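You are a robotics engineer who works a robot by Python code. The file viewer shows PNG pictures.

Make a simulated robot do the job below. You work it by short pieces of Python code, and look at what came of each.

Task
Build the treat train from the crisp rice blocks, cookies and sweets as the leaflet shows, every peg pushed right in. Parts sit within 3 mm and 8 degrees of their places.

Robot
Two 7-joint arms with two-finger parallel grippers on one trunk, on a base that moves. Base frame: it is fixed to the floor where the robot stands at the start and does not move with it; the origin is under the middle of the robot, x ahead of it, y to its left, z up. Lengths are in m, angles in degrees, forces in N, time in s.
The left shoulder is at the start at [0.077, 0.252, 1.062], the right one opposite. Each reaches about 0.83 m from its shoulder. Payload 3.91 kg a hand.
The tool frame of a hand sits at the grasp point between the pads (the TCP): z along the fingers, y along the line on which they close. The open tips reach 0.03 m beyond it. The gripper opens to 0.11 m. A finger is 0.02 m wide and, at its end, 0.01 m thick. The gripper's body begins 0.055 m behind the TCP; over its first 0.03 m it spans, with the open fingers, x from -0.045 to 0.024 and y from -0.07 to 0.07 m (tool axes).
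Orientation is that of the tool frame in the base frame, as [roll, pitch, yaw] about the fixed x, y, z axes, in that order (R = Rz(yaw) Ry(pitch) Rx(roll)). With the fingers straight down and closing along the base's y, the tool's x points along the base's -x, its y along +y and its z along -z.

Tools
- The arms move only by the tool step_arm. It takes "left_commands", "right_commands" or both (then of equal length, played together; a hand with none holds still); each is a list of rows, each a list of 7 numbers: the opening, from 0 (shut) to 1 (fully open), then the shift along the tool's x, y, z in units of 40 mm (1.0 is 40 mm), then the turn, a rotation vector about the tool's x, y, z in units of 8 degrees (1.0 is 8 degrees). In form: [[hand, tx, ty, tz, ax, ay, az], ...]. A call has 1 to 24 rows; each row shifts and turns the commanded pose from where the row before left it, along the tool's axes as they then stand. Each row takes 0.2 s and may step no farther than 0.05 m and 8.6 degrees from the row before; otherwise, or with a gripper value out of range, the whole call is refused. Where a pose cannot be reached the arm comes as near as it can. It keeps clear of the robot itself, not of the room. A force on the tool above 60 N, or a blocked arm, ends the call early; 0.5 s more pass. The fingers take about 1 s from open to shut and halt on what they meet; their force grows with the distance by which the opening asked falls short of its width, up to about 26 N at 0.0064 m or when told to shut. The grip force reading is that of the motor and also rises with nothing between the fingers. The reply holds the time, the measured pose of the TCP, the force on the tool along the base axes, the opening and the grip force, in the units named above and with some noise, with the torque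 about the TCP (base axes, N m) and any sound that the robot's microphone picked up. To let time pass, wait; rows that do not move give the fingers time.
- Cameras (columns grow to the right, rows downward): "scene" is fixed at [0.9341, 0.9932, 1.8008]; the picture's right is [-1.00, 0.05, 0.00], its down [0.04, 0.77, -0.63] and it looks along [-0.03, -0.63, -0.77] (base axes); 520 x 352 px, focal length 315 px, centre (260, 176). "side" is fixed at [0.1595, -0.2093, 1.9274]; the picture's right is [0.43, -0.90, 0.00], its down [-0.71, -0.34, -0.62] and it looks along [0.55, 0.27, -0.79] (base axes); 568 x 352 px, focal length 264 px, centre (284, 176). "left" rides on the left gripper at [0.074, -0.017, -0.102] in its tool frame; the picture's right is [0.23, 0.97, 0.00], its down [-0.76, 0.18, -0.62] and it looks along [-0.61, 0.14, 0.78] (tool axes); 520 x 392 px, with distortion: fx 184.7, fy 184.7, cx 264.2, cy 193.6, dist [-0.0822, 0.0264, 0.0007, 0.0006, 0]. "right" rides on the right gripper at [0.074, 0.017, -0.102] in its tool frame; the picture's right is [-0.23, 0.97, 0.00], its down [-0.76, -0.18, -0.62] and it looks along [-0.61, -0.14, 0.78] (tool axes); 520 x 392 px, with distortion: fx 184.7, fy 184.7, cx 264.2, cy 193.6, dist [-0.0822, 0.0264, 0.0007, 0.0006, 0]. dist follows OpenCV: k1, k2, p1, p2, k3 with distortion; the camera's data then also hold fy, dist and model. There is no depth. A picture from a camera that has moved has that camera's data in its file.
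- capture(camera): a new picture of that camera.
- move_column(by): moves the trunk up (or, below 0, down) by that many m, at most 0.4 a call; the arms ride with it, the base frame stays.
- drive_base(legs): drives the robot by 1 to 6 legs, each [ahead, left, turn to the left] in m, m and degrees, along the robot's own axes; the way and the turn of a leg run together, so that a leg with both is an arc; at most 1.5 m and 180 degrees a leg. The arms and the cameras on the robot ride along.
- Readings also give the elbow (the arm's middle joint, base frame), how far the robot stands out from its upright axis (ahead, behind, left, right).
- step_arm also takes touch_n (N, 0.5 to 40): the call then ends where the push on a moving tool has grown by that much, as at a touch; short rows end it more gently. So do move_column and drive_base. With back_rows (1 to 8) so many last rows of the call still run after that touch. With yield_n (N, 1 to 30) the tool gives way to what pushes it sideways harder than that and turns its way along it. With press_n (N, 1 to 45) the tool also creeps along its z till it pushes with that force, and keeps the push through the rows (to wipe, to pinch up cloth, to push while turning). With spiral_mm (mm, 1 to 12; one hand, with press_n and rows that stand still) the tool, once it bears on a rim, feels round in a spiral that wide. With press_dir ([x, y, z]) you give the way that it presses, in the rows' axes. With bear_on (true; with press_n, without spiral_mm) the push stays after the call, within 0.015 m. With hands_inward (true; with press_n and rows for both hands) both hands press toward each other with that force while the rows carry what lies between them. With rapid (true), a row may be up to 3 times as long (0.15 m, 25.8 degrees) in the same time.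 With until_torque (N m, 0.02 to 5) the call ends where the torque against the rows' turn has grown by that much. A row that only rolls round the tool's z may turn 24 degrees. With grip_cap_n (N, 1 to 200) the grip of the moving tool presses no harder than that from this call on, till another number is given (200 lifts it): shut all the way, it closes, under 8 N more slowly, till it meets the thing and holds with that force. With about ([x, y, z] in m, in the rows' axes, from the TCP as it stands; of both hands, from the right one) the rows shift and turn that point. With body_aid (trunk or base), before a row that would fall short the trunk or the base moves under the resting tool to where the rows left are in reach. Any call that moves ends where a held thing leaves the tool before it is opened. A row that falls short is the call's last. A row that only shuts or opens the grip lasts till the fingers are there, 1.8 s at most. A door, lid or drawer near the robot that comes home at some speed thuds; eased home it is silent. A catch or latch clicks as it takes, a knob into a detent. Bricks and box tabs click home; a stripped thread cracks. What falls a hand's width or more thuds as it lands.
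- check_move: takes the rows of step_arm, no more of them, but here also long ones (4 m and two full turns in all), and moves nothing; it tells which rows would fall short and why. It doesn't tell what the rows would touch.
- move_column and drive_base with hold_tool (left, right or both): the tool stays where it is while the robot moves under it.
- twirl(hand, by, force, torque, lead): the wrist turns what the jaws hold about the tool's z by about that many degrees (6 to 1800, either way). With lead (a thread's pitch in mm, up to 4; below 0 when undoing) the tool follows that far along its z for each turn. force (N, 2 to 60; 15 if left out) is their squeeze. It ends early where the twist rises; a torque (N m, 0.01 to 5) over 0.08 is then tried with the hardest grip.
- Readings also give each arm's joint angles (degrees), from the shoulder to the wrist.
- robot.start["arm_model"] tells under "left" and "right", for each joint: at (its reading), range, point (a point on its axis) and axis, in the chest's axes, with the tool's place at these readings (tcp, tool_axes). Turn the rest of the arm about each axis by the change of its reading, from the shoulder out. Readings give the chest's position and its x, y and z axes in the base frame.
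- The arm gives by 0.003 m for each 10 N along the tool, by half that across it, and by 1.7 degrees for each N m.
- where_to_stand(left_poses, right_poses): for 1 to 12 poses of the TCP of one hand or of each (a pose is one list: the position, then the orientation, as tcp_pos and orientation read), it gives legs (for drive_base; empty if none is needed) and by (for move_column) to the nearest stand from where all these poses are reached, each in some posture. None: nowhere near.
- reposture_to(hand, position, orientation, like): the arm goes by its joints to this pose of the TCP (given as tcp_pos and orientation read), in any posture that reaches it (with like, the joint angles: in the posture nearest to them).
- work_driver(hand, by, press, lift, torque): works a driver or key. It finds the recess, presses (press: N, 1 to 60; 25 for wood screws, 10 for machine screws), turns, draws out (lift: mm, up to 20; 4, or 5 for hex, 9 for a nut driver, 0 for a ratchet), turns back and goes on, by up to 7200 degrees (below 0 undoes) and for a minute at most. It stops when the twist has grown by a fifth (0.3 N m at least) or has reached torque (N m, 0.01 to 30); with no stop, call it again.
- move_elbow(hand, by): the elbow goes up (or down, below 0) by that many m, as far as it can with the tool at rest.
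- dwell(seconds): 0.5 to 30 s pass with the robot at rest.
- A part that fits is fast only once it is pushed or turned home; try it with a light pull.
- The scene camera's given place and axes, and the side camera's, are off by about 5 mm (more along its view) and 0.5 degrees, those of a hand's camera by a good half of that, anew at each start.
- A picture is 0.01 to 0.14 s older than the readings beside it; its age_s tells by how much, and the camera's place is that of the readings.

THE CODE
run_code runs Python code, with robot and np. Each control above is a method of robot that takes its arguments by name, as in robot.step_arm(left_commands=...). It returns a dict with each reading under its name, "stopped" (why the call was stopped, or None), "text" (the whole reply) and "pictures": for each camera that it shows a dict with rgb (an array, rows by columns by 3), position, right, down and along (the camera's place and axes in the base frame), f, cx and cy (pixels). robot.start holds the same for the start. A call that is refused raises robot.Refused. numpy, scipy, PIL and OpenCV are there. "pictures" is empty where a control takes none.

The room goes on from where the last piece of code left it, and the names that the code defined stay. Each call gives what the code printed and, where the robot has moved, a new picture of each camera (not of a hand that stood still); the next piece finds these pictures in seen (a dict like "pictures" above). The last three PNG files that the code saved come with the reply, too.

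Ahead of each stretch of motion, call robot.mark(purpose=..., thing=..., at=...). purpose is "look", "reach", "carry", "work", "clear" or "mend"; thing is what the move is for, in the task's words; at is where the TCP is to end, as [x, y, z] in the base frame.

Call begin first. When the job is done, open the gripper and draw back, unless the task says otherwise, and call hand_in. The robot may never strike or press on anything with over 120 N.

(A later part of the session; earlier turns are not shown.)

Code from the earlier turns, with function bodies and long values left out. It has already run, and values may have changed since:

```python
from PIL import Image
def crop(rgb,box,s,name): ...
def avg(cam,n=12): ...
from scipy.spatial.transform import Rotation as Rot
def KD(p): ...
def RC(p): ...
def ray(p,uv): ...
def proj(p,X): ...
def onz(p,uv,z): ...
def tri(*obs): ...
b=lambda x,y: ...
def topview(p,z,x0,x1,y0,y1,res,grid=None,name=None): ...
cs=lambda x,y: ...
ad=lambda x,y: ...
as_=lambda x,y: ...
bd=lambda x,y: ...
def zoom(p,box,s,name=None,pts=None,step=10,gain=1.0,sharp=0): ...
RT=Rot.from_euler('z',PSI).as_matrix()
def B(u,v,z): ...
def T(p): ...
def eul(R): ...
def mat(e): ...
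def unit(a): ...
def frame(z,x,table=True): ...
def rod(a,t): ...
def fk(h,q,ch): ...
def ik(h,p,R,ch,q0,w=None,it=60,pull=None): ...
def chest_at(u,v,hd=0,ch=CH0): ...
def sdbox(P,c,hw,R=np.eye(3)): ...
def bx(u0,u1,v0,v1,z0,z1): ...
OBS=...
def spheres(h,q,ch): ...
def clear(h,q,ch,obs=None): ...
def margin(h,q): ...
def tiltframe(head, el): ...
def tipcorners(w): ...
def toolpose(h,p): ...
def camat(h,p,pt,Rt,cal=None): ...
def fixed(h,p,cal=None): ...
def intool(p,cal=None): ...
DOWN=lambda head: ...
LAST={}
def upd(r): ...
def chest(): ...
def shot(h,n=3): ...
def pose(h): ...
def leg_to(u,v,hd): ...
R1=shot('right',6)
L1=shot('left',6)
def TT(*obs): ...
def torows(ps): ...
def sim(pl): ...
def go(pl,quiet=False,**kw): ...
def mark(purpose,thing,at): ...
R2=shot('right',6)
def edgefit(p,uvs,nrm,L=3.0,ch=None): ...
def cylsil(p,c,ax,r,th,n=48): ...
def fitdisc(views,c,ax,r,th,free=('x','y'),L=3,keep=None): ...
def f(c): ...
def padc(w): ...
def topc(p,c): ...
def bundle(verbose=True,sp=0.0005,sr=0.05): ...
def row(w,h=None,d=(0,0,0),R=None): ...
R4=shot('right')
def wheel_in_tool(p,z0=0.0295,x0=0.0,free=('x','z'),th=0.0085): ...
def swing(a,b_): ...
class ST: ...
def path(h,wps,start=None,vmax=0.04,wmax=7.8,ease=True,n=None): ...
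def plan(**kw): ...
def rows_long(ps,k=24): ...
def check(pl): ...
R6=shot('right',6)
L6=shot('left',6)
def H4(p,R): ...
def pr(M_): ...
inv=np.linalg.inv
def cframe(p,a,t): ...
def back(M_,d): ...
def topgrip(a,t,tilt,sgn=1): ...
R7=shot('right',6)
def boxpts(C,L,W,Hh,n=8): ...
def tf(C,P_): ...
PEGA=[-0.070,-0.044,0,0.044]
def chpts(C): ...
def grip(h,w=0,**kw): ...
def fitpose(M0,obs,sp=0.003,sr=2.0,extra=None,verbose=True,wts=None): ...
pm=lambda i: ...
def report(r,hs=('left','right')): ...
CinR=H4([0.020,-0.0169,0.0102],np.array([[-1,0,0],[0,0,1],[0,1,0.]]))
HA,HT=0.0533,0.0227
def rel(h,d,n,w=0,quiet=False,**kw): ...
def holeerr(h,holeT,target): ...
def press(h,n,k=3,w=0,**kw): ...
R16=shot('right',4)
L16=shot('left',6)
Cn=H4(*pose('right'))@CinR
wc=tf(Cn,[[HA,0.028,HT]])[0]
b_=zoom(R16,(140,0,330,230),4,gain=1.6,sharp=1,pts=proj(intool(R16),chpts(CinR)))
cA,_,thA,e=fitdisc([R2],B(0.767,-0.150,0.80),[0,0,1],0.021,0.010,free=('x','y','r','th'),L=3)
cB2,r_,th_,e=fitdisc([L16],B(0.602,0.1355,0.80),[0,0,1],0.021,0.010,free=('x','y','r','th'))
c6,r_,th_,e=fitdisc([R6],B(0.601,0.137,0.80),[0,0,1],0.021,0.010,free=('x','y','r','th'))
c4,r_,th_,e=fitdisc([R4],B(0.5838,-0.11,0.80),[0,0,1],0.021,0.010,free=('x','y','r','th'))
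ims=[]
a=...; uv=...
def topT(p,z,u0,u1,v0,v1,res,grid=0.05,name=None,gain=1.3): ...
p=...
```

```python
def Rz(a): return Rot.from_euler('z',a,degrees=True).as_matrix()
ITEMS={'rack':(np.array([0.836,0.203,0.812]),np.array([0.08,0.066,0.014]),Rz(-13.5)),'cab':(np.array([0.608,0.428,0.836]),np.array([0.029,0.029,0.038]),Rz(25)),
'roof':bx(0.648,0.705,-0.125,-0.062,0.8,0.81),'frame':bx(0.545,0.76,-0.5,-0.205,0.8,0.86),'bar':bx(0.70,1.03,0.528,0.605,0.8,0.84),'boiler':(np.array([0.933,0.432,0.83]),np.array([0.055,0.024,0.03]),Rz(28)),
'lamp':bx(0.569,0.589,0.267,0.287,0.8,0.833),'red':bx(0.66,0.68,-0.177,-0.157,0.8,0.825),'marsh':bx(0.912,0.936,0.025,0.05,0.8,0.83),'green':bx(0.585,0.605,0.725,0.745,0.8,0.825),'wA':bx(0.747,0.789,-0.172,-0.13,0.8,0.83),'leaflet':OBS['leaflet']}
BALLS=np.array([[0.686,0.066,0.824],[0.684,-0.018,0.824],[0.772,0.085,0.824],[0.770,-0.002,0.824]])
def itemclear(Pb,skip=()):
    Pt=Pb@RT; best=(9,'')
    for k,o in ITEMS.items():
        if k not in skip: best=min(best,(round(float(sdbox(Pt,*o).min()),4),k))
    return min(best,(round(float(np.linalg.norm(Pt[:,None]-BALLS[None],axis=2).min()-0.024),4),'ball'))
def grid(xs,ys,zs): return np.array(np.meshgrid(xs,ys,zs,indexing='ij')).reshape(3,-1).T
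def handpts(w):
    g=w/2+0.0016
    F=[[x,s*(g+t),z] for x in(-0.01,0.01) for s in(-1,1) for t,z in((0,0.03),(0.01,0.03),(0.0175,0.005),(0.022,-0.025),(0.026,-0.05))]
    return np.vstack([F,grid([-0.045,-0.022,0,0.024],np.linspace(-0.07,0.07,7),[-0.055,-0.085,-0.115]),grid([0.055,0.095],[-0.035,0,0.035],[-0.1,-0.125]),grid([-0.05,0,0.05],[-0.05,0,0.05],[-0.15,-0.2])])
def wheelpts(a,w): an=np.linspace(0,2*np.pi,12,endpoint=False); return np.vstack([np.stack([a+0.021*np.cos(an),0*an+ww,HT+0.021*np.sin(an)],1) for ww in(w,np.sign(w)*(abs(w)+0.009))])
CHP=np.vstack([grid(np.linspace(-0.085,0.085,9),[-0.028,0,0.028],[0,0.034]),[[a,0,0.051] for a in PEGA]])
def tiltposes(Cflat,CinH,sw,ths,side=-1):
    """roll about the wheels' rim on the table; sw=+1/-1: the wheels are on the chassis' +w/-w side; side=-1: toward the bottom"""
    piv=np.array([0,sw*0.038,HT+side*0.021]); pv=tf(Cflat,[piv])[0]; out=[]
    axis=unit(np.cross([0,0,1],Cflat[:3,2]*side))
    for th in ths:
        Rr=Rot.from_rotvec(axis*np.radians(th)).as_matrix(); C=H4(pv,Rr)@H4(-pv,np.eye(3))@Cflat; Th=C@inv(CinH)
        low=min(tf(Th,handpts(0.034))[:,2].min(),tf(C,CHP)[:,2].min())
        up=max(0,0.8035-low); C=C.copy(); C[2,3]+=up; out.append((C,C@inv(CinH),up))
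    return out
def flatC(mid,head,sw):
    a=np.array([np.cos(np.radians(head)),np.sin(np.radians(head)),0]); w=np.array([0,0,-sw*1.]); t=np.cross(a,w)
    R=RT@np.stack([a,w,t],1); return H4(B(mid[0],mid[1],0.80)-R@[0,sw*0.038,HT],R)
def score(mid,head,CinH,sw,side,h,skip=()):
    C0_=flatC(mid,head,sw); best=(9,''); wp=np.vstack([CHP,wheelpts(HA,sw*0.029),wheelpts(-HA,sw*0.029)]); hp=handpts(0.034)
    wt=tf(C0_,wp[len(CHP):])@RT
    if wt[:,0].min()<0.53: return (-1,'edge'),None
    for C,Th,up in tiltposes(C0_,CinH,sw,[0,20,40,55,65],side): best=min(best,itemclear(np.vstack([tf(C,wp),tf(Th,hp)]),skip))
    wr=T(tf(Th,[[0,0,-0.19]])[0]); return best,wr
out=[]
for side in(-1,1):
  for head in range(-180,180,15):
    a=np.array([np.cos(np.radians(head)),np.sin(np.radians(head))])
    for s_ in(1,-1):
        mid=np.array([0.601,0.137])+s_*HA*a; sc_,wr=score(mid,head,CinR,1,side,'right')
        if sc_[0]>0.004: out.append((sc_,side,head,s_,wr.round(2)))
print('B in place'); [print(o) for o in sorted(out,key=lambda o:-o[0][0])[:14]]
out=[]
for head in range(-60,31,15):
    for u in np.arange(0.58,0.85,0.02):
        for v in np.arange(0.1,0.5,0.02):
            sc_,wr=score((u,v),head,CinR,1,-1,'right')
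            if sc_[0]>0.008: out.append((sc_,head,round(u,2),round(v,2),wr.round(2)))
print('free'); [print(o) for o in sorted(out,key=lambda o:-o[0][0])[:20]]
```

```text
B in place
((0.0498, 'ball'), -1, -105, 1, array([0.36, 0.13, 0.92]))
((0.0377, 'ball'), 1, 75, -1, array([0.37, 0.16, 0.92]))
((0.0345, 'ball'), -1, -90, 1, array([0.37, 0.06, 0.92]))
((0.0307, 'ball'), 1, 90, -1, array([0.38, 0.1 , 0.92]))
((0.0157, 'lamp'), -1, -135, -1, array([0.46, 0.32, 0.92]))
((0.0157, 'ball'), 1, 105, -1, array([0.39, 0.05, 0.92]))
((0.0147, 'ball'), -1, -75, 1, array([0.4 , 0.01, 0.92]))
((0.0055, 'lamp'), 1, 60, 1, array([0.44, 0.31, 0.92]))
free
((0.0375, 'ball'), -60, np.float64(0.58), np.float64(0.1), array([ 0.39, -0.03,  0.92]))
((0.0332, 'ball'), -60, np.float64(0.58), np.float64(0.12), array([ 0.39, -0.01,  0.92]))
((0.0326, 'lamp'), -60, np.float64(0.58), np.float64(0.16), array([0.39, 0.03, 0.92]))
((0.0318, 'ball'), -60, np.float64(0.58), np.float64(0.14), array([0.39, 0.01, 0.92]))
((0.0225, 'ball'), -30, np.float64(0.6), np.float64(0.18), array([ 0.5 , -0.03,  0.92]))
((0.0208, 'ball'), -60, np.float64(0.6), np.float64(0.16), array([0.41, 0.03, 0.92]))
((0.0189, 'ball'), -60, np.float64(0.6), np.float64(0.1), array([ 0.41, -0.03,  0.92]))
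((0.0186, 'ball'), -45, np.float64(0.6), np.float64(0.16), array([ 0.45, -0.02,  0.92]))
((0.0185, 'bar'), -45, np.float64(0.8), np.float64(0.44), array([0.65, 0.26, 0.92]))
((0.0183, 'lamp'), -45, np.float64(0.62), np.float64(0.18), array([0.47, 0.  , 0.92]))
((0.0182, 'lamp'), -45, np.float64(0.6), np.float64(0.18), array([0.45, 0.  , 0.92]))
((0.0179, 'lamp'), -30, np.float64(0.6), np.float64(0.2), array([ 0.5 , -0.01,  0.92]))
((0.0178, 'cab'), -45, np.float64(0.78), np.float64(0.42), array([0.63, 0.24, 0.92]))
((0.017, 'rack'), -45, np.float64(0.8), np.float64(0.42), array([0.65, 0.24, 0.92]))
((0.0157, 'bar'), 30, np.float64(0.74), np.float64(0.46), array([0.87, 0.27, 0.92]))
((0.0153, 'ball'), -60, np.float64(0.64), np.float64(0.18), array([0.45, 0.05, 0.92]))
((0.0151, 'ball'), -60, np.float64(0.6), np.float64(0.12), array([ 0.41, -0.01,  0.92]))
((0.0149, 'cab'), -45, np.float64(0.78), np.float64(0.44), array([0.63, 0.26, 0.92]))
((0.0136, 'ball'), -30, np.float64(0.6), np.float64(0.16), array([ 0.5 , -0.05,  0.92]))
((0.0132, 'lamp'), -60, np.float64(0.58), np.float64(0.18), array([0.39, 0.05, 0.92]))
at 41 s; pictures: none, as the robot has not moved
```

```python
def longcheck(h,poses,w=0):
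    ps=[(*pose(h),w)]+[(*pr(M_),w) for M_ in poses]
    r=robot.check_move(**{h+'_commands':torows(ps)}); return r['text']
for mid,head in(((0.605,0.185),-30),((0.61,0.185),-22)):
    print(mid,head,score(mid,head,CinR,1,-1,'right'))
    tp=tiltposes(flatC(mid,head,1),CinR,1,[0,15,30,45,55,65]); print([round(t[2],4) for t in tp])
    print(longcheck('right',[t[1] for t in tp]))
    q=np.array(LAST['right_joint angles'])
    for C,Th,up in tp:
        q,e=ik('right',*pr(Th),chest(),q); print('  ',q.round(),round(e,4),T(fk('right',q,chest())[2][3]).round(2),clear('right',q,chest()))
# left hand, from the +w side; two camera directions
for nm,xs in(('cam to front',1),('cam to rear',-1)):
    GL2=H4([-0.0195,0.0102,0.0169],frame([0,-1,0],[xs,0,0],False)); out=[]
    for head in range(-45,46,15):
        for u in np.arange(0.58,0.8,0.02):
            for v in np.arange(0.0,0.4,0.02):
                sc_,wr=score((u,v),head,inv(GL2),-1,-1,'left')
                if sc_[0]>0.012: out.append((sc_,head,float(round(u,2)),float(round(v,2)),wr.round(2)))
    print(nm); [print(o) for o in sorted(out,key=lambda o:-o[0][0])[:8]]
```

```text
(0.605, 0.185) -30 ((0.0211, 'ball'), array([ 0.5071, -0.0246,  0.924 ]))
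[0, 0, 0, np.float64(0.0001), np.float64(0.004), np.float64(0.0096)]
right hand would fall short: row 4, 5, 6 (row 4: joint 4 at its end (1 is at the shoulder); short by 0.005 m and 4.0 degrees; the last pose is in reach with the trunk moved by 0.05 m; with body_aid the robot looks for a place from which the rows are in reach)
   [122.  20. -94. 118. -92.  86. -52.] 0.0 [ 0.63 -0.14  1.06] (0.103, 'table', 'body')
   [ 119.   30.  -93.  130. -105.   77.  -48.] 0.0 [ 0.61 -0.19  1.05] (0.09, 'table', 'body')
   [ 114.   40.  -94.  139. -121.   66.  -46.] 0.0 [ 0.58 -0.24  1.02] (0.069, 'table', 'body')
   [  82.   48.  -69.  144. -135.   64.  -60.] 0.0059 [ 0.5  -0.28  0.92] (0.04, 'table', 'body')
   [  39.   29.  -27.  144. -135.   75.  -95.] 0.0128 [ 0.37 -0.2   0.77] (0.019, 'table', 'body')
   [  20.   -2.   -5.  144. -132.   86. -129.] 0.0104 [ 0.27 -0.04  0.73] (0.002, 'table', 'body')
(0.61, 0.185) -22 ((0.0083, 'ball'), array([ 0.5422, -0.0362,  0.924 ]))
[0, 0, 0, np.float64(0.0001), np.float64(0.004), np.float64(0.0096)]
every row is in reach
   [122.  20. -94. 117. -92.  86. -61.] 0.0 [ 0.63 -0.14  1.06] (0.103, 'table', 'body')
   [ 119.   31.  -92.  127. -102.   75.  -60.] 0.0 [ 0.61 -0.19  1.04] (0.09, 'table', 'body')
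   [ 113.   42.  -91.  136. -115.   63.  -60.] 0.0 [ 0.58 -0.25  1.02] (0.069, 'table', 'body')
   [ 104.   52.  -91.  141. -129.   48.  -61.] 0.0 [ 0.53 -0.29  0.99] (0.042, 'table', 'body')
   [  97.   58.  -90.  142. -138.   36.  -61.] 0.0 [ 0.49 -0.32  0.98] (0.025, 'table', 'body')
   [  88.   62.  -87.  141. -149.   23.  -59.] 0.0 [ 0.46 -0.33  0.97] (0.008, 'table', 'body')
cam to front
((0.0347, 'ball'), 45, 0.6, 0.1, array([0.42, 0.25, 0.92]))
((0.0323, 'lamp'), 45, 0.6, 0.12, array([0.42, 0.27, 0.92]))
((0.0318, 'lamp'), 30, 0.6, 0.14, array([0.47, 0.33, 0.92]))
((0.0306, 'lamp'), 45, 0.62, 0.14, array([0.44, 0.29, 0.92]))
((0.0289, 'lamp'), 45, 0.64, 0.14, array([0.46, 0.29, 0.92]))
((0.0246, 'lamp'), 30, 0.6, 0.12, array([0.47, 0.31, 0.92]))
((0.0242, 'lamp'), 45, 0.62, 0.12, array([0.44, 0.27, 0.92]))
((0.0241, 'lamp'), 45, 0.62, 0.1, array([0.44, 0.25, 0.92]))
cam to rear
((0.0349, 'ball'), 45, 0.62, 0.12, array([0.44, 0.27, 0.92]))
((0.0347, 'ball'), 45, 0.6, 0.1, array([0.42, 0.25, 0.92]))
((0.0323, 'lamp'), 45, 0.6, 0.12, array([0.42, 0.27, 0.92]))
((0.0283, 'lamp'), 45, 0.62, 0.14, array([0.44, 0.29, 0.92]))
((0.0255, 'ball'), 45, 0.62, 0.1, array([0.44, 0.25, 0.92]))
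((0.0242, 'ball'), 30, 0.6, 0.1, array([0.47, 0.29, 0.92]))
((0.0218, 'lamp'), 30, 0.6, 0.12, array([0.47, 0.31, 0.92]))
((0.0212, 'ball'), 45, 0.6, 0.08, array([0.42, 0.23, 0.92]))
at 41 s; pictures: scene, side
```

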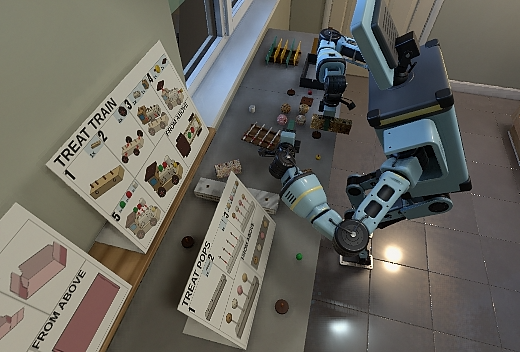

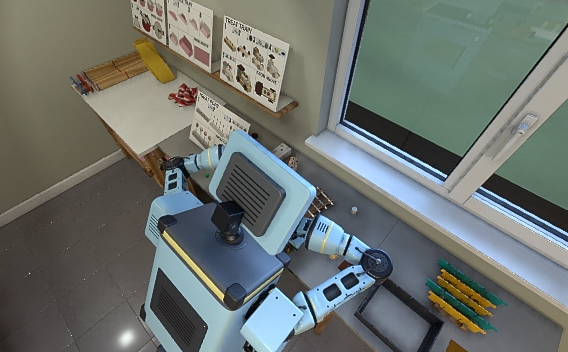

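```python
p,R=pose('right')
mark('mend','chassis',p+[0,0,0.08])
r=upd(robot.move_column(by=0.08)); report(r); print(T(LAST['chest position']),LAST['chest axes'],LAST['trunk travel left (down, up)'])
MID1,HD1=(0.607,0.183),-30
tp=tiltposes(flatC(MID1,HD1,1),CinR,1,[0,15,30,45,55,65]); print(score(MID1,HD1,CinR,1,-1,'right'))
print(longcheck('right',[t[1] for t in tp]))
q=np.array(LAST['right_joint angles'])
for C,Th,up in tp:
    q,e=ik('right',*pr(Th),chest(),q); print('  ',q.round(),round(e,4),T(fk('right',q,chest())[2][3]).round(2),clear('right',q,chest()))
for n,pp in(('B',B(0.601,0.137,0.842)),('front',B(0.653,0.156,0.842)),('D',B(0.619,0.911,0.842))):
    q,e=ik('left',pp,DOWN(90),chest(),[123,39,-90,118,-84,65,-14]); print(n,q.round(),round(e,4),T(fk('left',q,chest())[2][3]).round(2),clear('left',q,chest()))
```

```text
t 42.5 stopped: None
left T [0.7002 0.3583 1.08  ] z [ 0.006 -0.989 -0.147] x [ 1.     0.006 -0.003] rd [ 0.3  0.6 -0.1] fk [ 0.4 -1.1 -1. ] w 0.056 gf 0.2 F [-0.1  0.7  1.1] M [ 0.02 -0.03  0.  ] 
    q [ 74.1  56.3 -42.1 109.7 -41.7  54.5  28.2] elb [0.454 0.72  1.028] (0.103, 'leaflet', 'wrist')
right T [0.5687 0.1328 0.9678] z [-0.007  0.    -1.   ] x [-1.     0.004  0.007] rd [-0.5  0.4  0. ] fk [-0.2 -1.4 -1.5] w 0.0337 gf 25.8 F [-0.3  0.7 -1.2] M [-0.02 -0.03  0.  ] 
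    q [105.7  25.7 -77.6 129.2 -92.1 101.9 -77.2] elb [ 0.603 -0.169  1.095] (0.216, 'table', 'elbow')
[0.2769 0.1999 1.1526] [[0.8631, -0.2487, -0.4396], [0.2768, 0.9609, 0.0], [0.4225, -0.1217, 0.8982]] [-0.407, 0.107]
((0.0183, 'ball'), array([ 0.5091, -0.0266,  0.924 ]))
every row is in reach
   [  95.   21.  -87.  112. -110.   94.  -59.] 0.0 [ 0.6  -0.14  1.03] (0.103, 'table', 'body')
   [  91.   30.  -85.  124. -120.   82.  -58.] 0.0 [ 0.57 -0.19  1.02] (0.09, 'table', 'body')
   [  85.   40.  -84.  132. -133.   68.  -58.] 0.0 [ 0.53 -0.24  1.  ] (0.069, 'table', 'body')
   [  76.   50.  -83.  136. -148.   51.  -58.] 0.0 [ 0.48 -0.29  0.99] (0.042, 'table', 'body')
   [  68.   54.  -81.  136. -159.   38.  -56.] 0.0 [ 0.45 -0.3   0.98] (0.025, 'table', 'body')
   [  51.   56.  -68.  134. -164.   26.  -61.] 0.0 [ 0.4  -0.31  0.96] (0.008, 'table', 'body')
B [ 114.    1. -107.  101.  -96.   74.   11.] 0.0 [0.63 0.43 1.12] (0.097, 'table', 'body')
front [ 114.    4. -107.   95.  -94.   73.    1.] 0.0 [0.63 0.45 1.12] (0.097, 'table', 'body')
D [ 110.   84. -105.   64.  -81.   71. -111.] 0.0 [0.36 0.78 1.13] (0.053, 'leaflet', 'body')
at 42 s; pictures: scene, right, left, side
```

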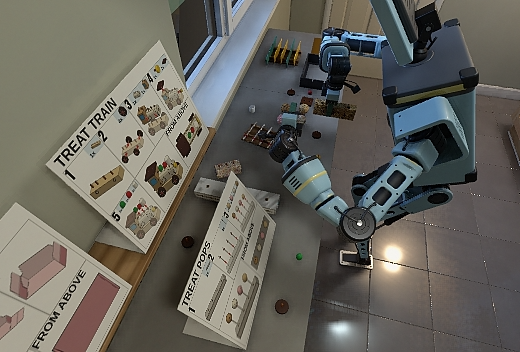

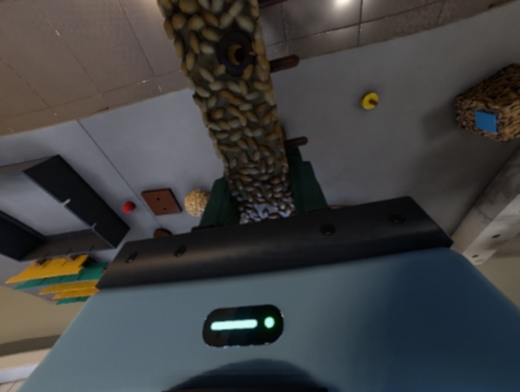

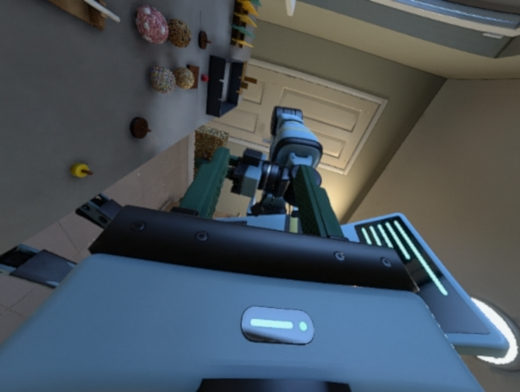

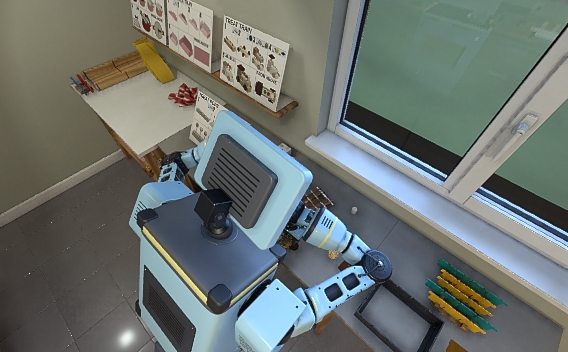

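```python
pl=plan(left=[(B(0.64,0.22,0.97),tiltframe(90,70),0.03),(B(0.601,0.137,0.878),DOWN(75),0.026)],right=[(B(0.68,-0.07,0.965),DOWN(-30),0)])
check(pl)
```

```text
left 23 rows; q [ 102.    4.  -90.  103. -104.   92.   -6.] err 0.0 elb [0.62 0.45 1.06] (0.106, 'leaflet', 'wrist')
right 23 rows; q [103.  57. -73. 117. -93.  99. -91.] err 0.0 elb [ 0.5  -0.32  1.11] (0.217, 'table', 'elbow')
every row is in reach
at 42 s; pictures: scene, side
```

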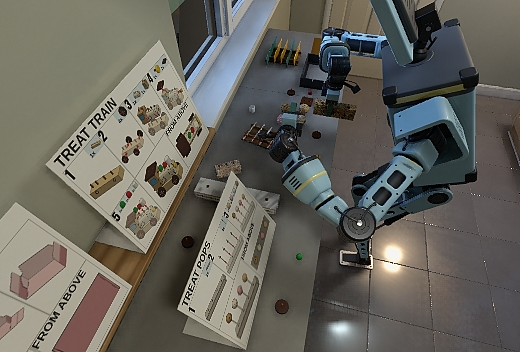

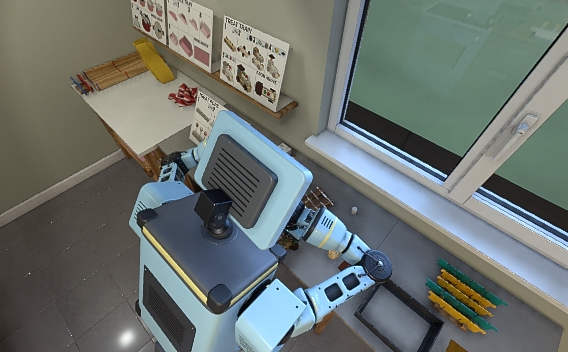

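```python
from scipy.spatial import cKDTree
HELD={'right':tf(CinR,CHP),'left':np.zeros((0,3))}
def handgap(pl):
    N=len(next(iter(pl.values()))); cur={h:(*pose(h),LAST[h+'_gripper_width']) for h in('left','right')}; g=9; ic=(9,'')
    for i in range(N):
        Pp={}
        for h in cur:
            p,R,w=pl[h][i] if h in pl else cur[h]; Pp[h]=tf(H4(p,R),np.vstack([handpts(max(w,LAST[h+'_gripper_width'] if w==0 else 0)),HELD[h]]))
            if h in pl: ic=min(ic,itemclear(Pp[h]))
        g=min(g,cKDTree(Pp['left']).query(Pp['right'])[0].min())
    print('hand gap',round(g,3),'items',ic); return g
pl=plan(left=[(B(0.601,0.137,0.880),DOWN(75),0.026)],right=[(B(0.70,-0.12,0.965),DOWN(-30),0)])
check(pl); g=handgap(pl)
if g>0.04:
    mark('reach','cookie wheel',B(0.601,0.137,0.842)); r=go(pl)
    L17=shot('left',4); cB,r_,th_,e=fitdisc([L17],B(0.601,0.1365,0.80),[0,0,1],0.021,0.009,free=('x','y'),L=5); print(T(cB),e)
    zoom(L17,(200,90,330,220),6,'a.png',gain=1.4,sharp=1,pts=np.vstack([cylsil(L17,cB,[0,0,1],0.021,0.009)[0],proj(L17,[cB+[0,0,0.009],cB+[0,0,0.03]]),proj(intool(L17),padc(0.026))]))
```

```text
left 19 rows; q [ 104.    4.  -91.  103. -102.   91.   -6.] err 0.0 elb [0.62 0.45 1.07] (0.107, 'leaflet', 'wrist')
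right 19 rows; q [ 103.   62.  -72.  112.  -93.   98. -101.] err 0.0 elb [ 0.48 -0.33  1.11] (0.216, 'sill', 'body')
every row is in reach
hand gap 0.089 items (0.0642, 'ball')
t 46.7 stopped: None
left T [0.6015 0.1389 0.8807] z [ 0.001  0.001 -1.   ] x [-0.258 -0.966 -0.001] rd [-0. -2.  0.] fk [-0.3 -1.8 -1.6] w 0.026 gf 0.1 F [ 0.6 -0.5 -0.1] M [0.   0.   0.02] 
    q [ 103.1    3.7  -90.8  102.7 -102.8   91.4   -6.3] elb [0.619 0.445 1.069] (0.134, 'table', 'body')
right T [ 0.7008 -0.1195  0.9663] z [ 0. -0. -1.] x [-0.866  0.501 -0.   ] rd [ 0.2  0.6 -0.8] fk [-0.5 -1.6 -0.2] w 0.0337 gf 26.0 F [ 0.1  0.7 -1.8] M [-0.01 -0.01 -0.01] 
    q [ 106.1   62.1  -75.6  111.6  -92.4   96.8 -100.8] elb [ 0.479 -0.329  1.12 ] (0.216, 'sill', 'body')
    left err mm [0.5 1.9 0.7] deg [ 0.04 -0.04  0.04]
    right err mm [0.8 0.5 1.3] deg [-0.02 -0.   -0.05]
[0.6015 0.139  0.8   ] 0.21209865113133322
at 47 s; pictures: scene, right, left, side, a.png
```

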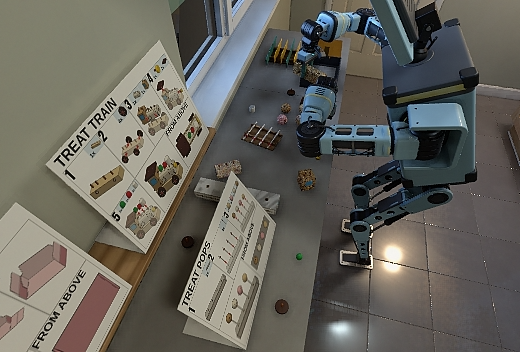

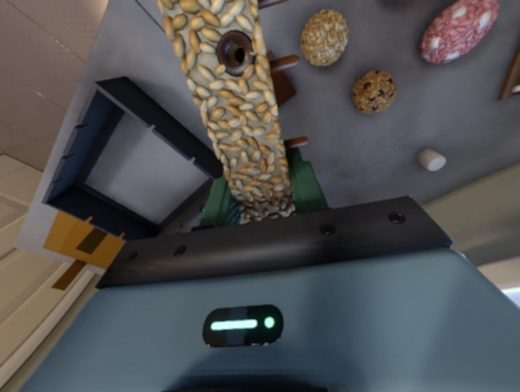

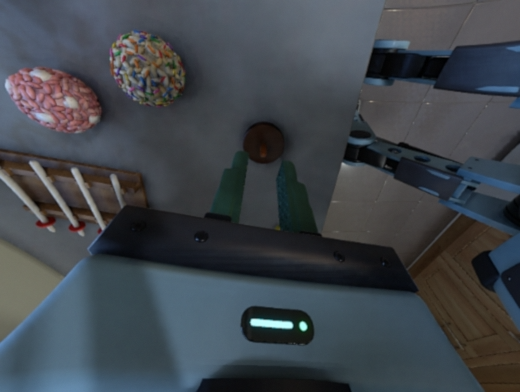

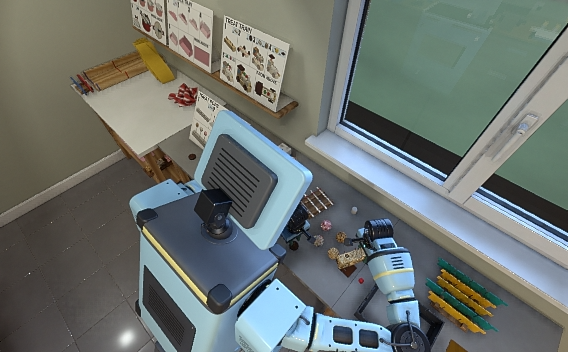

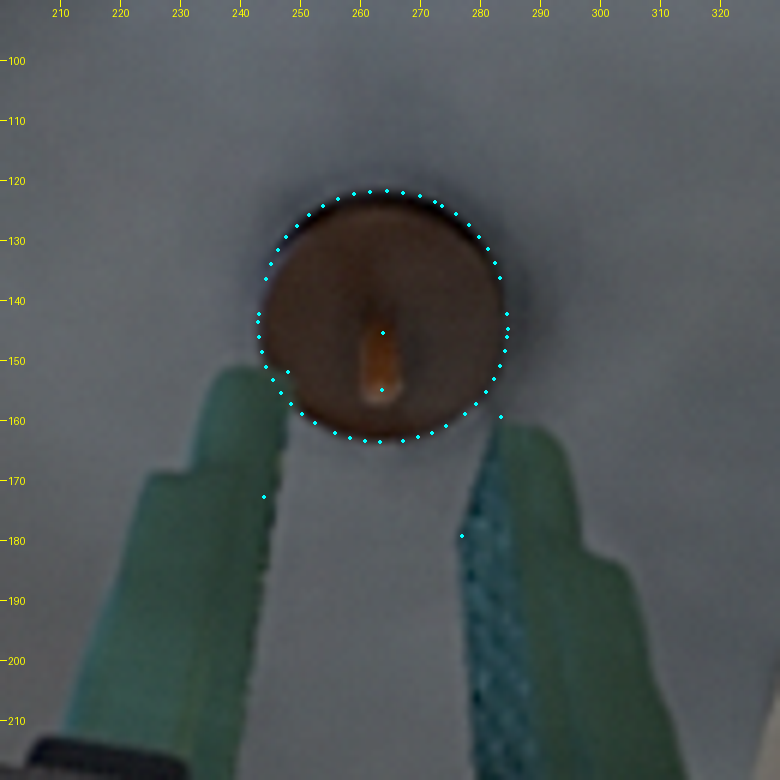

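```python
go(plan(left=[(cB+[0,0,0.0415],DOWN(75),0.02)],vmax=0.02))
r=grip('left',0,grip_cap_n=9)
L18=shot('left',4); c_,r_,th_,e=fitdisc([L18],cB,[0,0,1],0.021,0.009,free=('x','y'),L=3); print(T(c_),e,tf(inv(H4(*pose('left'))),[c_]))
zoom(L18,(200,110,330,220),6,'a.png',gain=1.6,sharp=1,pts=np.vstack([cylsil(L18,c_,[0,0,1],0.021,0.009)[0],proj(intool(L18),padc(LAST['left_gripper_width']))]))
```

```text
t 47.8 stopped: None
left T [0.6024 0.1376 0.8428] z [-0.001 -0.    -1.   ] x [-0.259 -0.966  0.   ] rd [-0.6 -0.2 -1.7] fk [-1.1 -0.9 -2.3] w 0.0198 gf 0.0 F [-0.2 -0.1  0.9] M [-0.02  0.02 -0.01] 
    q [  99.9    3.6  -94.1  100.6 -106.6   88.2   -7.4] elb [0.614 0.446 1.048] (0.095, 'table', 'body')
    left err mm [ 1.  -1.5  1.3] deg [-0.01  0.05  0.02]
t 49.0 stopped: None
left T [0.6025 0.1377 0.8428] z [-0.001 -0.    -1.   ] x [-0.258 -0.966  0.001] rd [-0.6 -0.2 -1.7] fk [-0.9 -1.  -2.3] w 0.0048 gf 23.4 F [ 0.5 -0.5  0.6] M [ 0.02 -0.01  0.01] 
    q [  99.9    3.6  -94.1  100.6 -106.7   88.2   -7.4] elb [0.614 0.446 1.048] (0.095, 'table', 'body')
[0.6024 0.1383 0.8   ] 0.4665783065005621 [[-0.0006  0.0002  0.0428]]
at 49 s; pictures: scene, left, side, a.png
```

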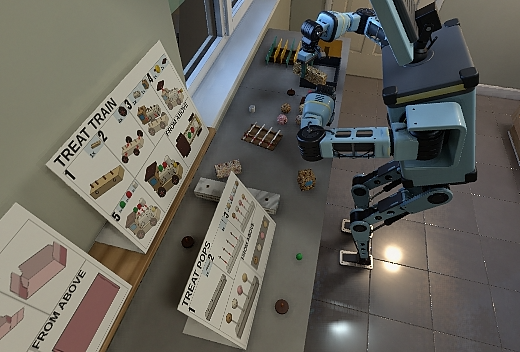

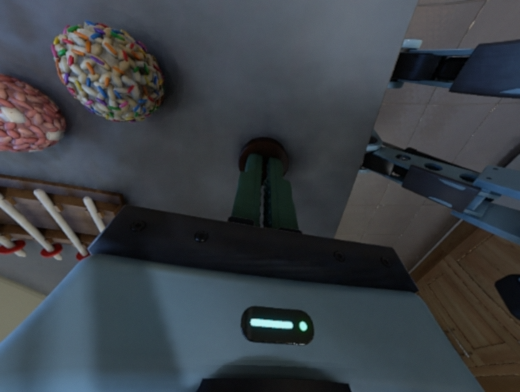

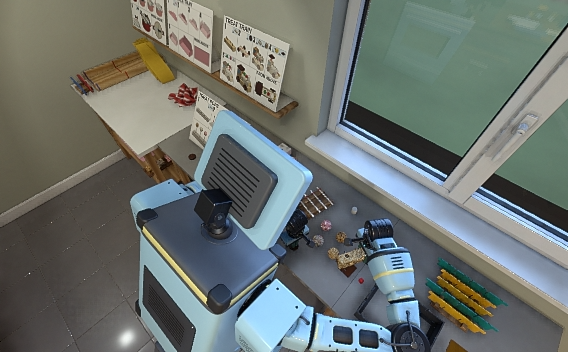

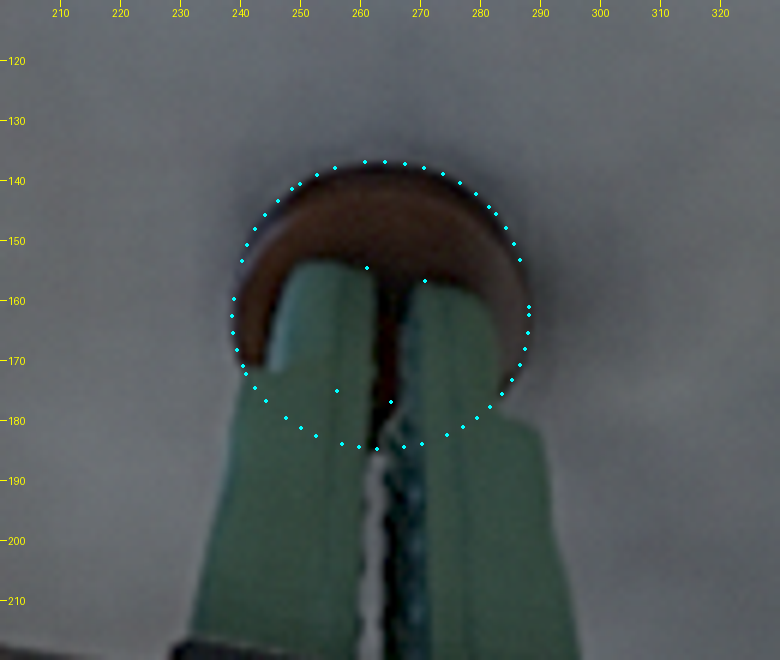

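```python
aD=np.array([np.cos(np.radians(HD1)),np.sin(np.radians(HD1))]); WF=B(*(np.array(MID1)+HA*aD),0.80); WR=B(*(np.array(MID1)-HA*aD),0.80); print(T(WF),T(WR))
p,R=pose('left'); off=p-c_
mark('carry','cookie wheel',WF+off)
r=go(plan(left=[(0.75*p+0.25*(WF+off)+[0,0,0.009],R,0),(WF+off+[0,0,0.006],R,0),(WF+off+[0,0,0.0],R,0)],vmax=0.02))
L19=shot('left',3); c_,r_,th_,e=fitdisc([L19],WF,[0,0,1],0.021,0.009,free=('x','y'),L=3); print(T(c_),e,tf(inv(H4(*pose('left'))),[c_]))
zoom(L19,(200,110,330,220),6,'a.png',gain=1.6,sharp=1,pts=np.vstack([cylsil(L19,c_,[0,0,1],0.021,0.009)[0]]))
```

```text
[0.6532 0.1563 0.8   ] [0.5608 0.2096 0.8   ]
t 50.4 stopped: None
left T [0.6529 0.1551 0.844 ] z [-0.001  0.002 -1.   ] x [-0.259 -0.966 -0.001] rd [-0.2 -0.7 -1. ] fk [-0.3 -1.6 -2.3] w 0.0051 gf 9.0 F [-1.2  0.8  0.2] M [ 0.01 -0.01  0.  ] 
    q [ 101.1    6.1  -92.8   94.1 -105.1   86.9  -16.4] elb [0.615 0.462 1.057] (0.097, 'table', 'body')
    left err mm [-0.4 -0.5  1.2] deg [ 0.11  0.04 -0.  ]
[0.6527 0.1564 0.8   ] 0.5902989245247748 [[-0.0011  0.0004  0.044 ]]
at 50 s; pictures: scene, left, side, a.png
```

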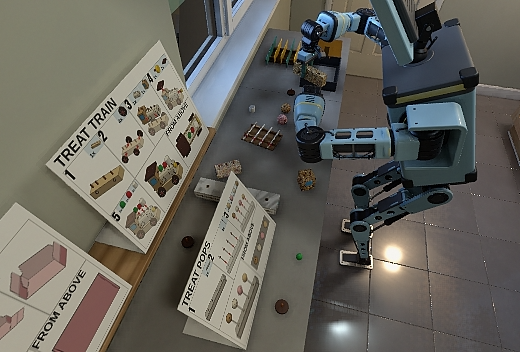

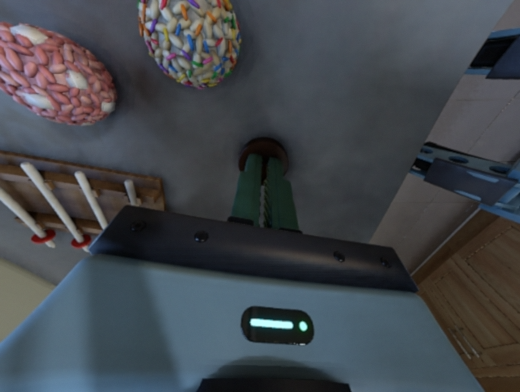

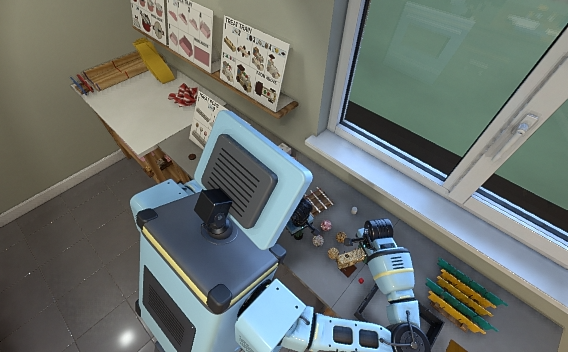

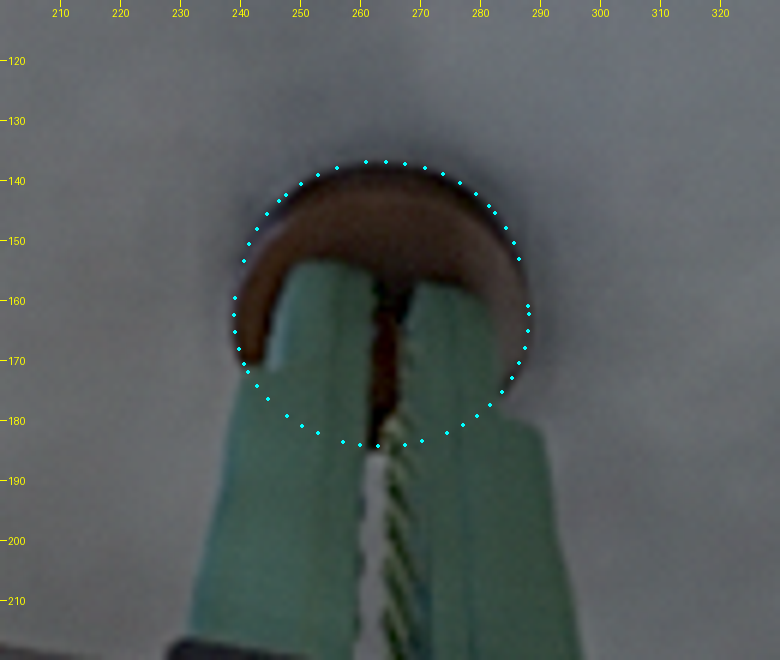

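```python
p,R=pose('left')
mark('clear','cookie wheel',p+[0,0,0.05])
r=upd(robot.step_arm(left_commands=[row(0,d=[0,0,-0.0013],R=R),row(0),row(0.024)])); report(r,['left'])
L20=shot('left',4); cF,r_,th_,e=fitdisc([L20],WF,[0,0,1],0.021,0.009,free=('x','y'),L=3); print(T(cF),e)
WD=onz(L1,(516,101),0.805); print(T(WD))
p,R=pose('left')
pl=plan(left=[(p+[0,0,0.04],R,0.024),(B(0.63,0.40,0.945),DOWN(82),0.024),(B(0.605,0.72,0.925),DOWN(90),0.024),(B(0.615,0.905,0.882),DOWN(95),0.024)],vmax=0.045)
check(pl); handgap(pl)
```

```text
t 51.3 stopped: None
left T [0.6532 0.1552 0.8426] z [-0.002 -0.001 -1.   ] x [-0.258 -0.966  0.002] rd [-1.2 -0.1 -1.6] fk [-0.6 -1.4 -2.1] w 0.0242 gf 0.1 F [0.  1.3 2.5] M [-0.01 -0.01  0.02] 
    q [ 101.     6.1  -92.9   94.  -105.2   86.8  -16.5] elb [0.615 0.462 1.057] (0.095, 'table', 'body')
[0.6539 0.1556 0.8   ] 0.5666362587970584
[0.6221 0.9135 0.805 ]
left 24 rows; q [ 100.   87.  -87.   69.  -86.   78. -103.] err 0.0 elb [0.34 0.78 1.13] (0.076, 'leaflet', 'body')
every row is in reach
hand gap 0.104 items (0.0398, 'cab')
at 51 s; pictures: scene, left, side
```

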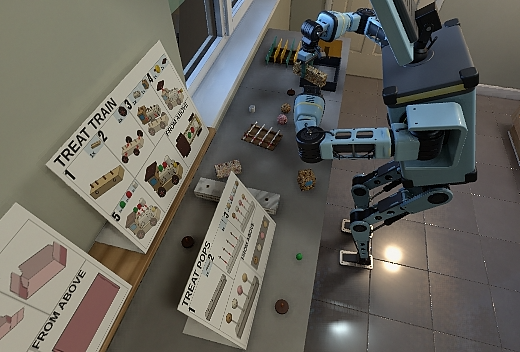

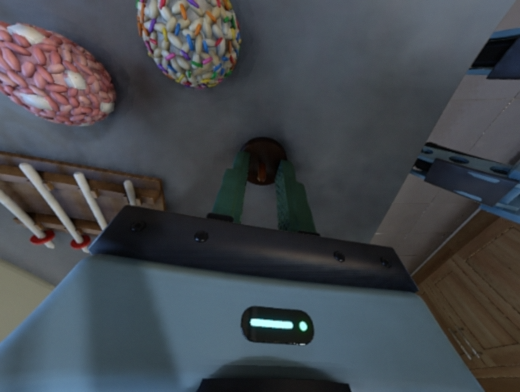

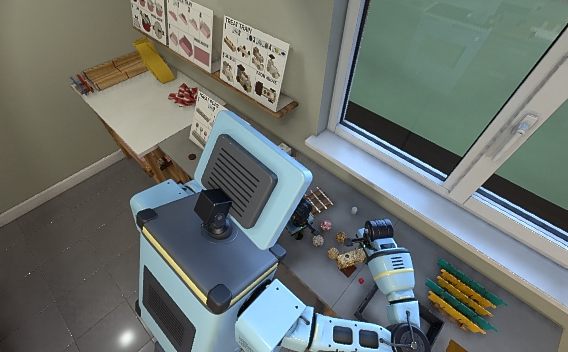

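```python
pl=plan(left=[(p+[0,0,0.04],R,0.024),(B(0.63,0.40,0.945),DOWN(82),0.024),(B(0.605,0.72,0.925),DOWN(90),0.024),(B(0.619,0.911,0.882),DOWN(90),0.024)],vmax=0.046)
mark('reach','cookie wheel',B(0.619,0.911,0.842)); r=go(pl)
L21=shot('left',4); cD,r_,th_,e=fitdisc([L21],B(0.620,0.912,0.80),[0,0,1],0.021,0.009,free=('x','y'),L=6); print(T(cD),e)
zoom(L21,(200,90,330,220),6,'a.png',gain=1.4,sharp=1,pts=np.vstack([cylsil(L21,cD,[0,0,1],0.021,0.009)[0],proj(L21,[cD+[0,0,0.009],cD+[0,0,0.03]])]))
```

```text
t 56.6 stopped: None
left T [0.6205 0.9112 0.8811] z [-0.001 -0.    -1.   ] x [-0.006 -1.     0.   ] rd [-1.  -0.4 -1.6] fk [ 0.7 -0.4 -0.8] w 0.024 gf 0.0 F [ 1.  -0.1 -0.3] M [0.02 0.01 0.03] 
    q [  93.4   85.5  -78.6   66.7  -87.2   78.9 -109.9] elb [0.344 0.782 1.127] (0.07, 'leaflet', 'body')
    left err mm [ 1.5  0.2 -0.9] deg [-0.01  0.05 -0.36]
[0.6191 0.9175 0.8   ] 0.2402778834514212
at 57 s; pictures: scene, left, side, a.png
```

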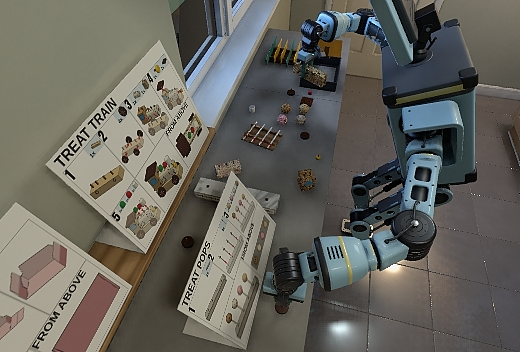

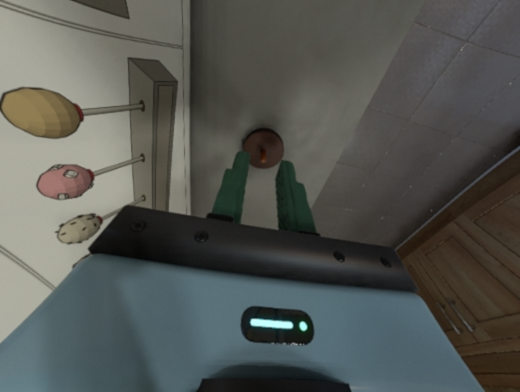

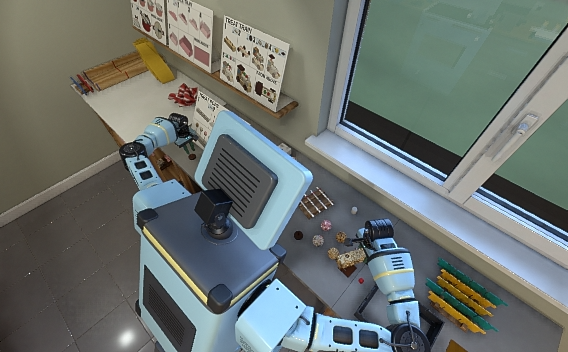

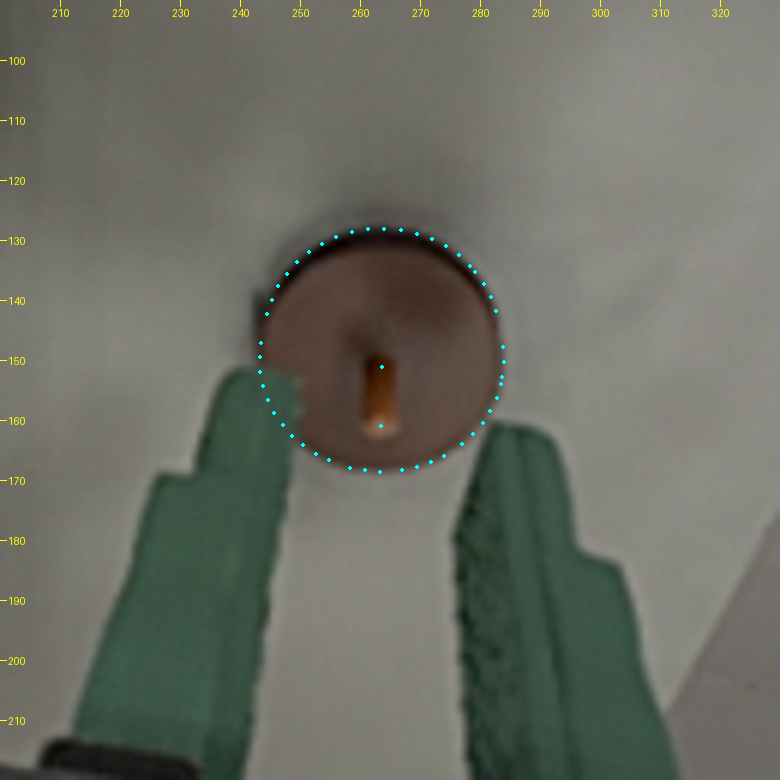

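```python
go(plan(left=[(cD+[0,0,0.041],DOWN(90),0.018)],vmax=0.02))
PG=0.0015
r=upd(robot.step_arm(left_commands=[row(PG)]*2,grip_cap_n=200)); report(r,['left'])
L22=shot('left',3); c_,r_,th_,e=fitdisc([L22],cD,[0,0,1],0.021,0.009,free=('x','y'),L=3); wL=tf(inv(H4(*pose('left'))),[c_])[0]; print(T(c_),e,wL)
if 0.003<LAST['left_gripper_width']<0.007:
    p,R=pose('left'); HELD['left']=np.array([wL+[0.021*np.cos(a),0.021*np.sin(a),0] for a in np.linspace(0,6.28,8)])
    pl=plan(left=[(p+B(0,-0.01,0.04),R,PG),(B(0.61,0.72,0.92),DOWN(90),PG),(B(0.60,0.43,0.945),DOWN(82),PG),(WR+B(0,0.02,0.09),DOWN(76),PG),(WR+[0,0,0.053],DOWN(75),PG)],vmax=0.046)
    check(pl); handgap(pl)
```

```text
t 57.7 stopped: None
left T [0.6204 0.9182 0.8416] z [ 0.  0. -1.] x [ 0.001 -1.    -0.   ] rd [-1.2  0.3 -0.9] fk [-0.1 -1.2 -0.5] w 0.0183 gf 0.1 F [-0.3  0.   2.9] M [-0.01 -0.   -0.01] 
    q [  89.1   83.   -80.3   62.3  -84.8   73.3 -111.9] elb [0.357 0.78  1.114] (0.052, 'leaflet', 'body')
    left err mm [1.3 0.7 0.6] deg [ 0.   -0.02  0.05]
t 58.7 stopped: None
left T [0.62   0.9182 0.8418] z [-0.  0. -1.] x [ 0.001 -1.    -0.   ] rd [-1.3  0.2 -0.9] fk [-0.3 -1.1 -0.4] w 0.0047 gf 25.6 F [-1.  -0.2  3.1] M [-0.03 -0.02  0.  ] 
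    q [  89.1   83.1  -80.3   62.4  -84.8   73.3 -111.9] elb [0.357 0.78  1.114] (0.052, 'leaflet', 'body')
[0.6198 0.9174 0.8   ] 0.21490922629948958 [0.0009 0.0002 0.0418]
left 21 rows; q [  95.   16.  -89.  120. -111.   96.   -3.] err 0.0 elb [0.6  0.52 1.02] (0.06, 'leaflet', 'body')
every row is in reach
hand gap 0.169 items (0.026, 'cab')
at 59 s; pictures: scene, left, side
```

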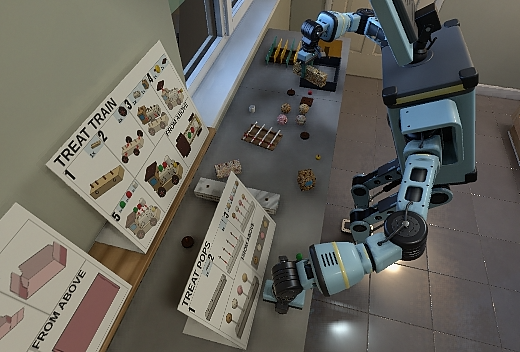

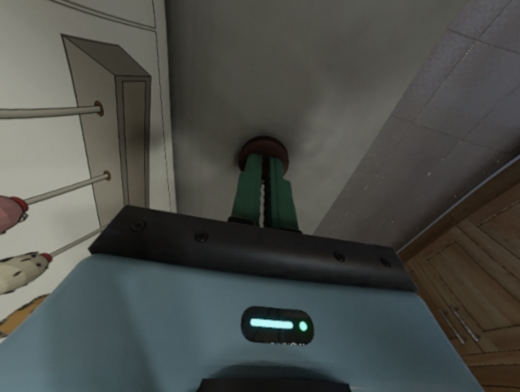

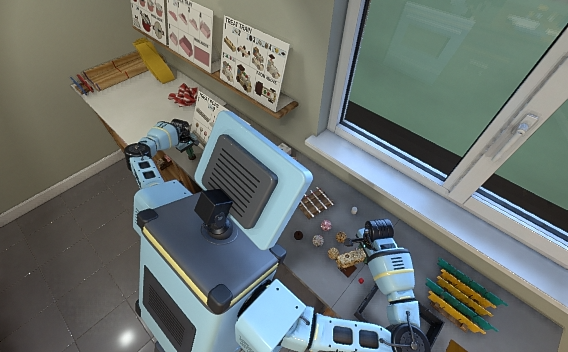

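```python
mark('carry','cookie wheel',WR+[0,0,0.043]); r=go(pl)
L23=shot('left',4); cF,r_,th_,e=fitdisc([L23],WF,[0,0,1],0.021,0.009,free=('x','y'),L=5); print(T(cF),e)
cH,_,_,e=fitdisc([intool(L23)],wL,[0,0,-1],0.021,0.009,free=('x','y'),L=3); print(cH,e)
zoom(L23,(130,60,330,220),5,'a.png',gain=1.4,sharp=1,pts=np.vstack([cylsil(L23,cF,[0,0,1],0.021,0.009)[0],proj(L23,[cF+[0,0,0.009],cF+[0,0,0.03]]),cylsil(intool(L23),cH,[0,0,-1],0.021,0.009)[0]]))
```

```text
t 63.4 stopped: None
left T [0.561  0.2076 0.8494] z [ 0.005 -0.001 -1.   ] x [-0.254 -0.967 -0.   ] rd [-0.8 -0.3 -0.5] fk [ 0.2 -0.8 -0.6] w 0.0047 gf 25.8 F [-0.2  0.9  0.1] M [0.01 0.   0.02] 
    q [  94.    15.4  -89.4  119.2 -111.5   95.7   -2.3] elb [0.596 0.512 1.019] (0.104, 'table', 'body')
    left err mm [ 0.1 -2.  -3.6] deg [-0.06 -0.27  0.27]
[0.655  0.1533 0.8   ] 0.4006908058154388
[0.001  0.0003 0.0418] 0.27275625928258374
at 63 s; pictures: scene, left, side, a.png
```

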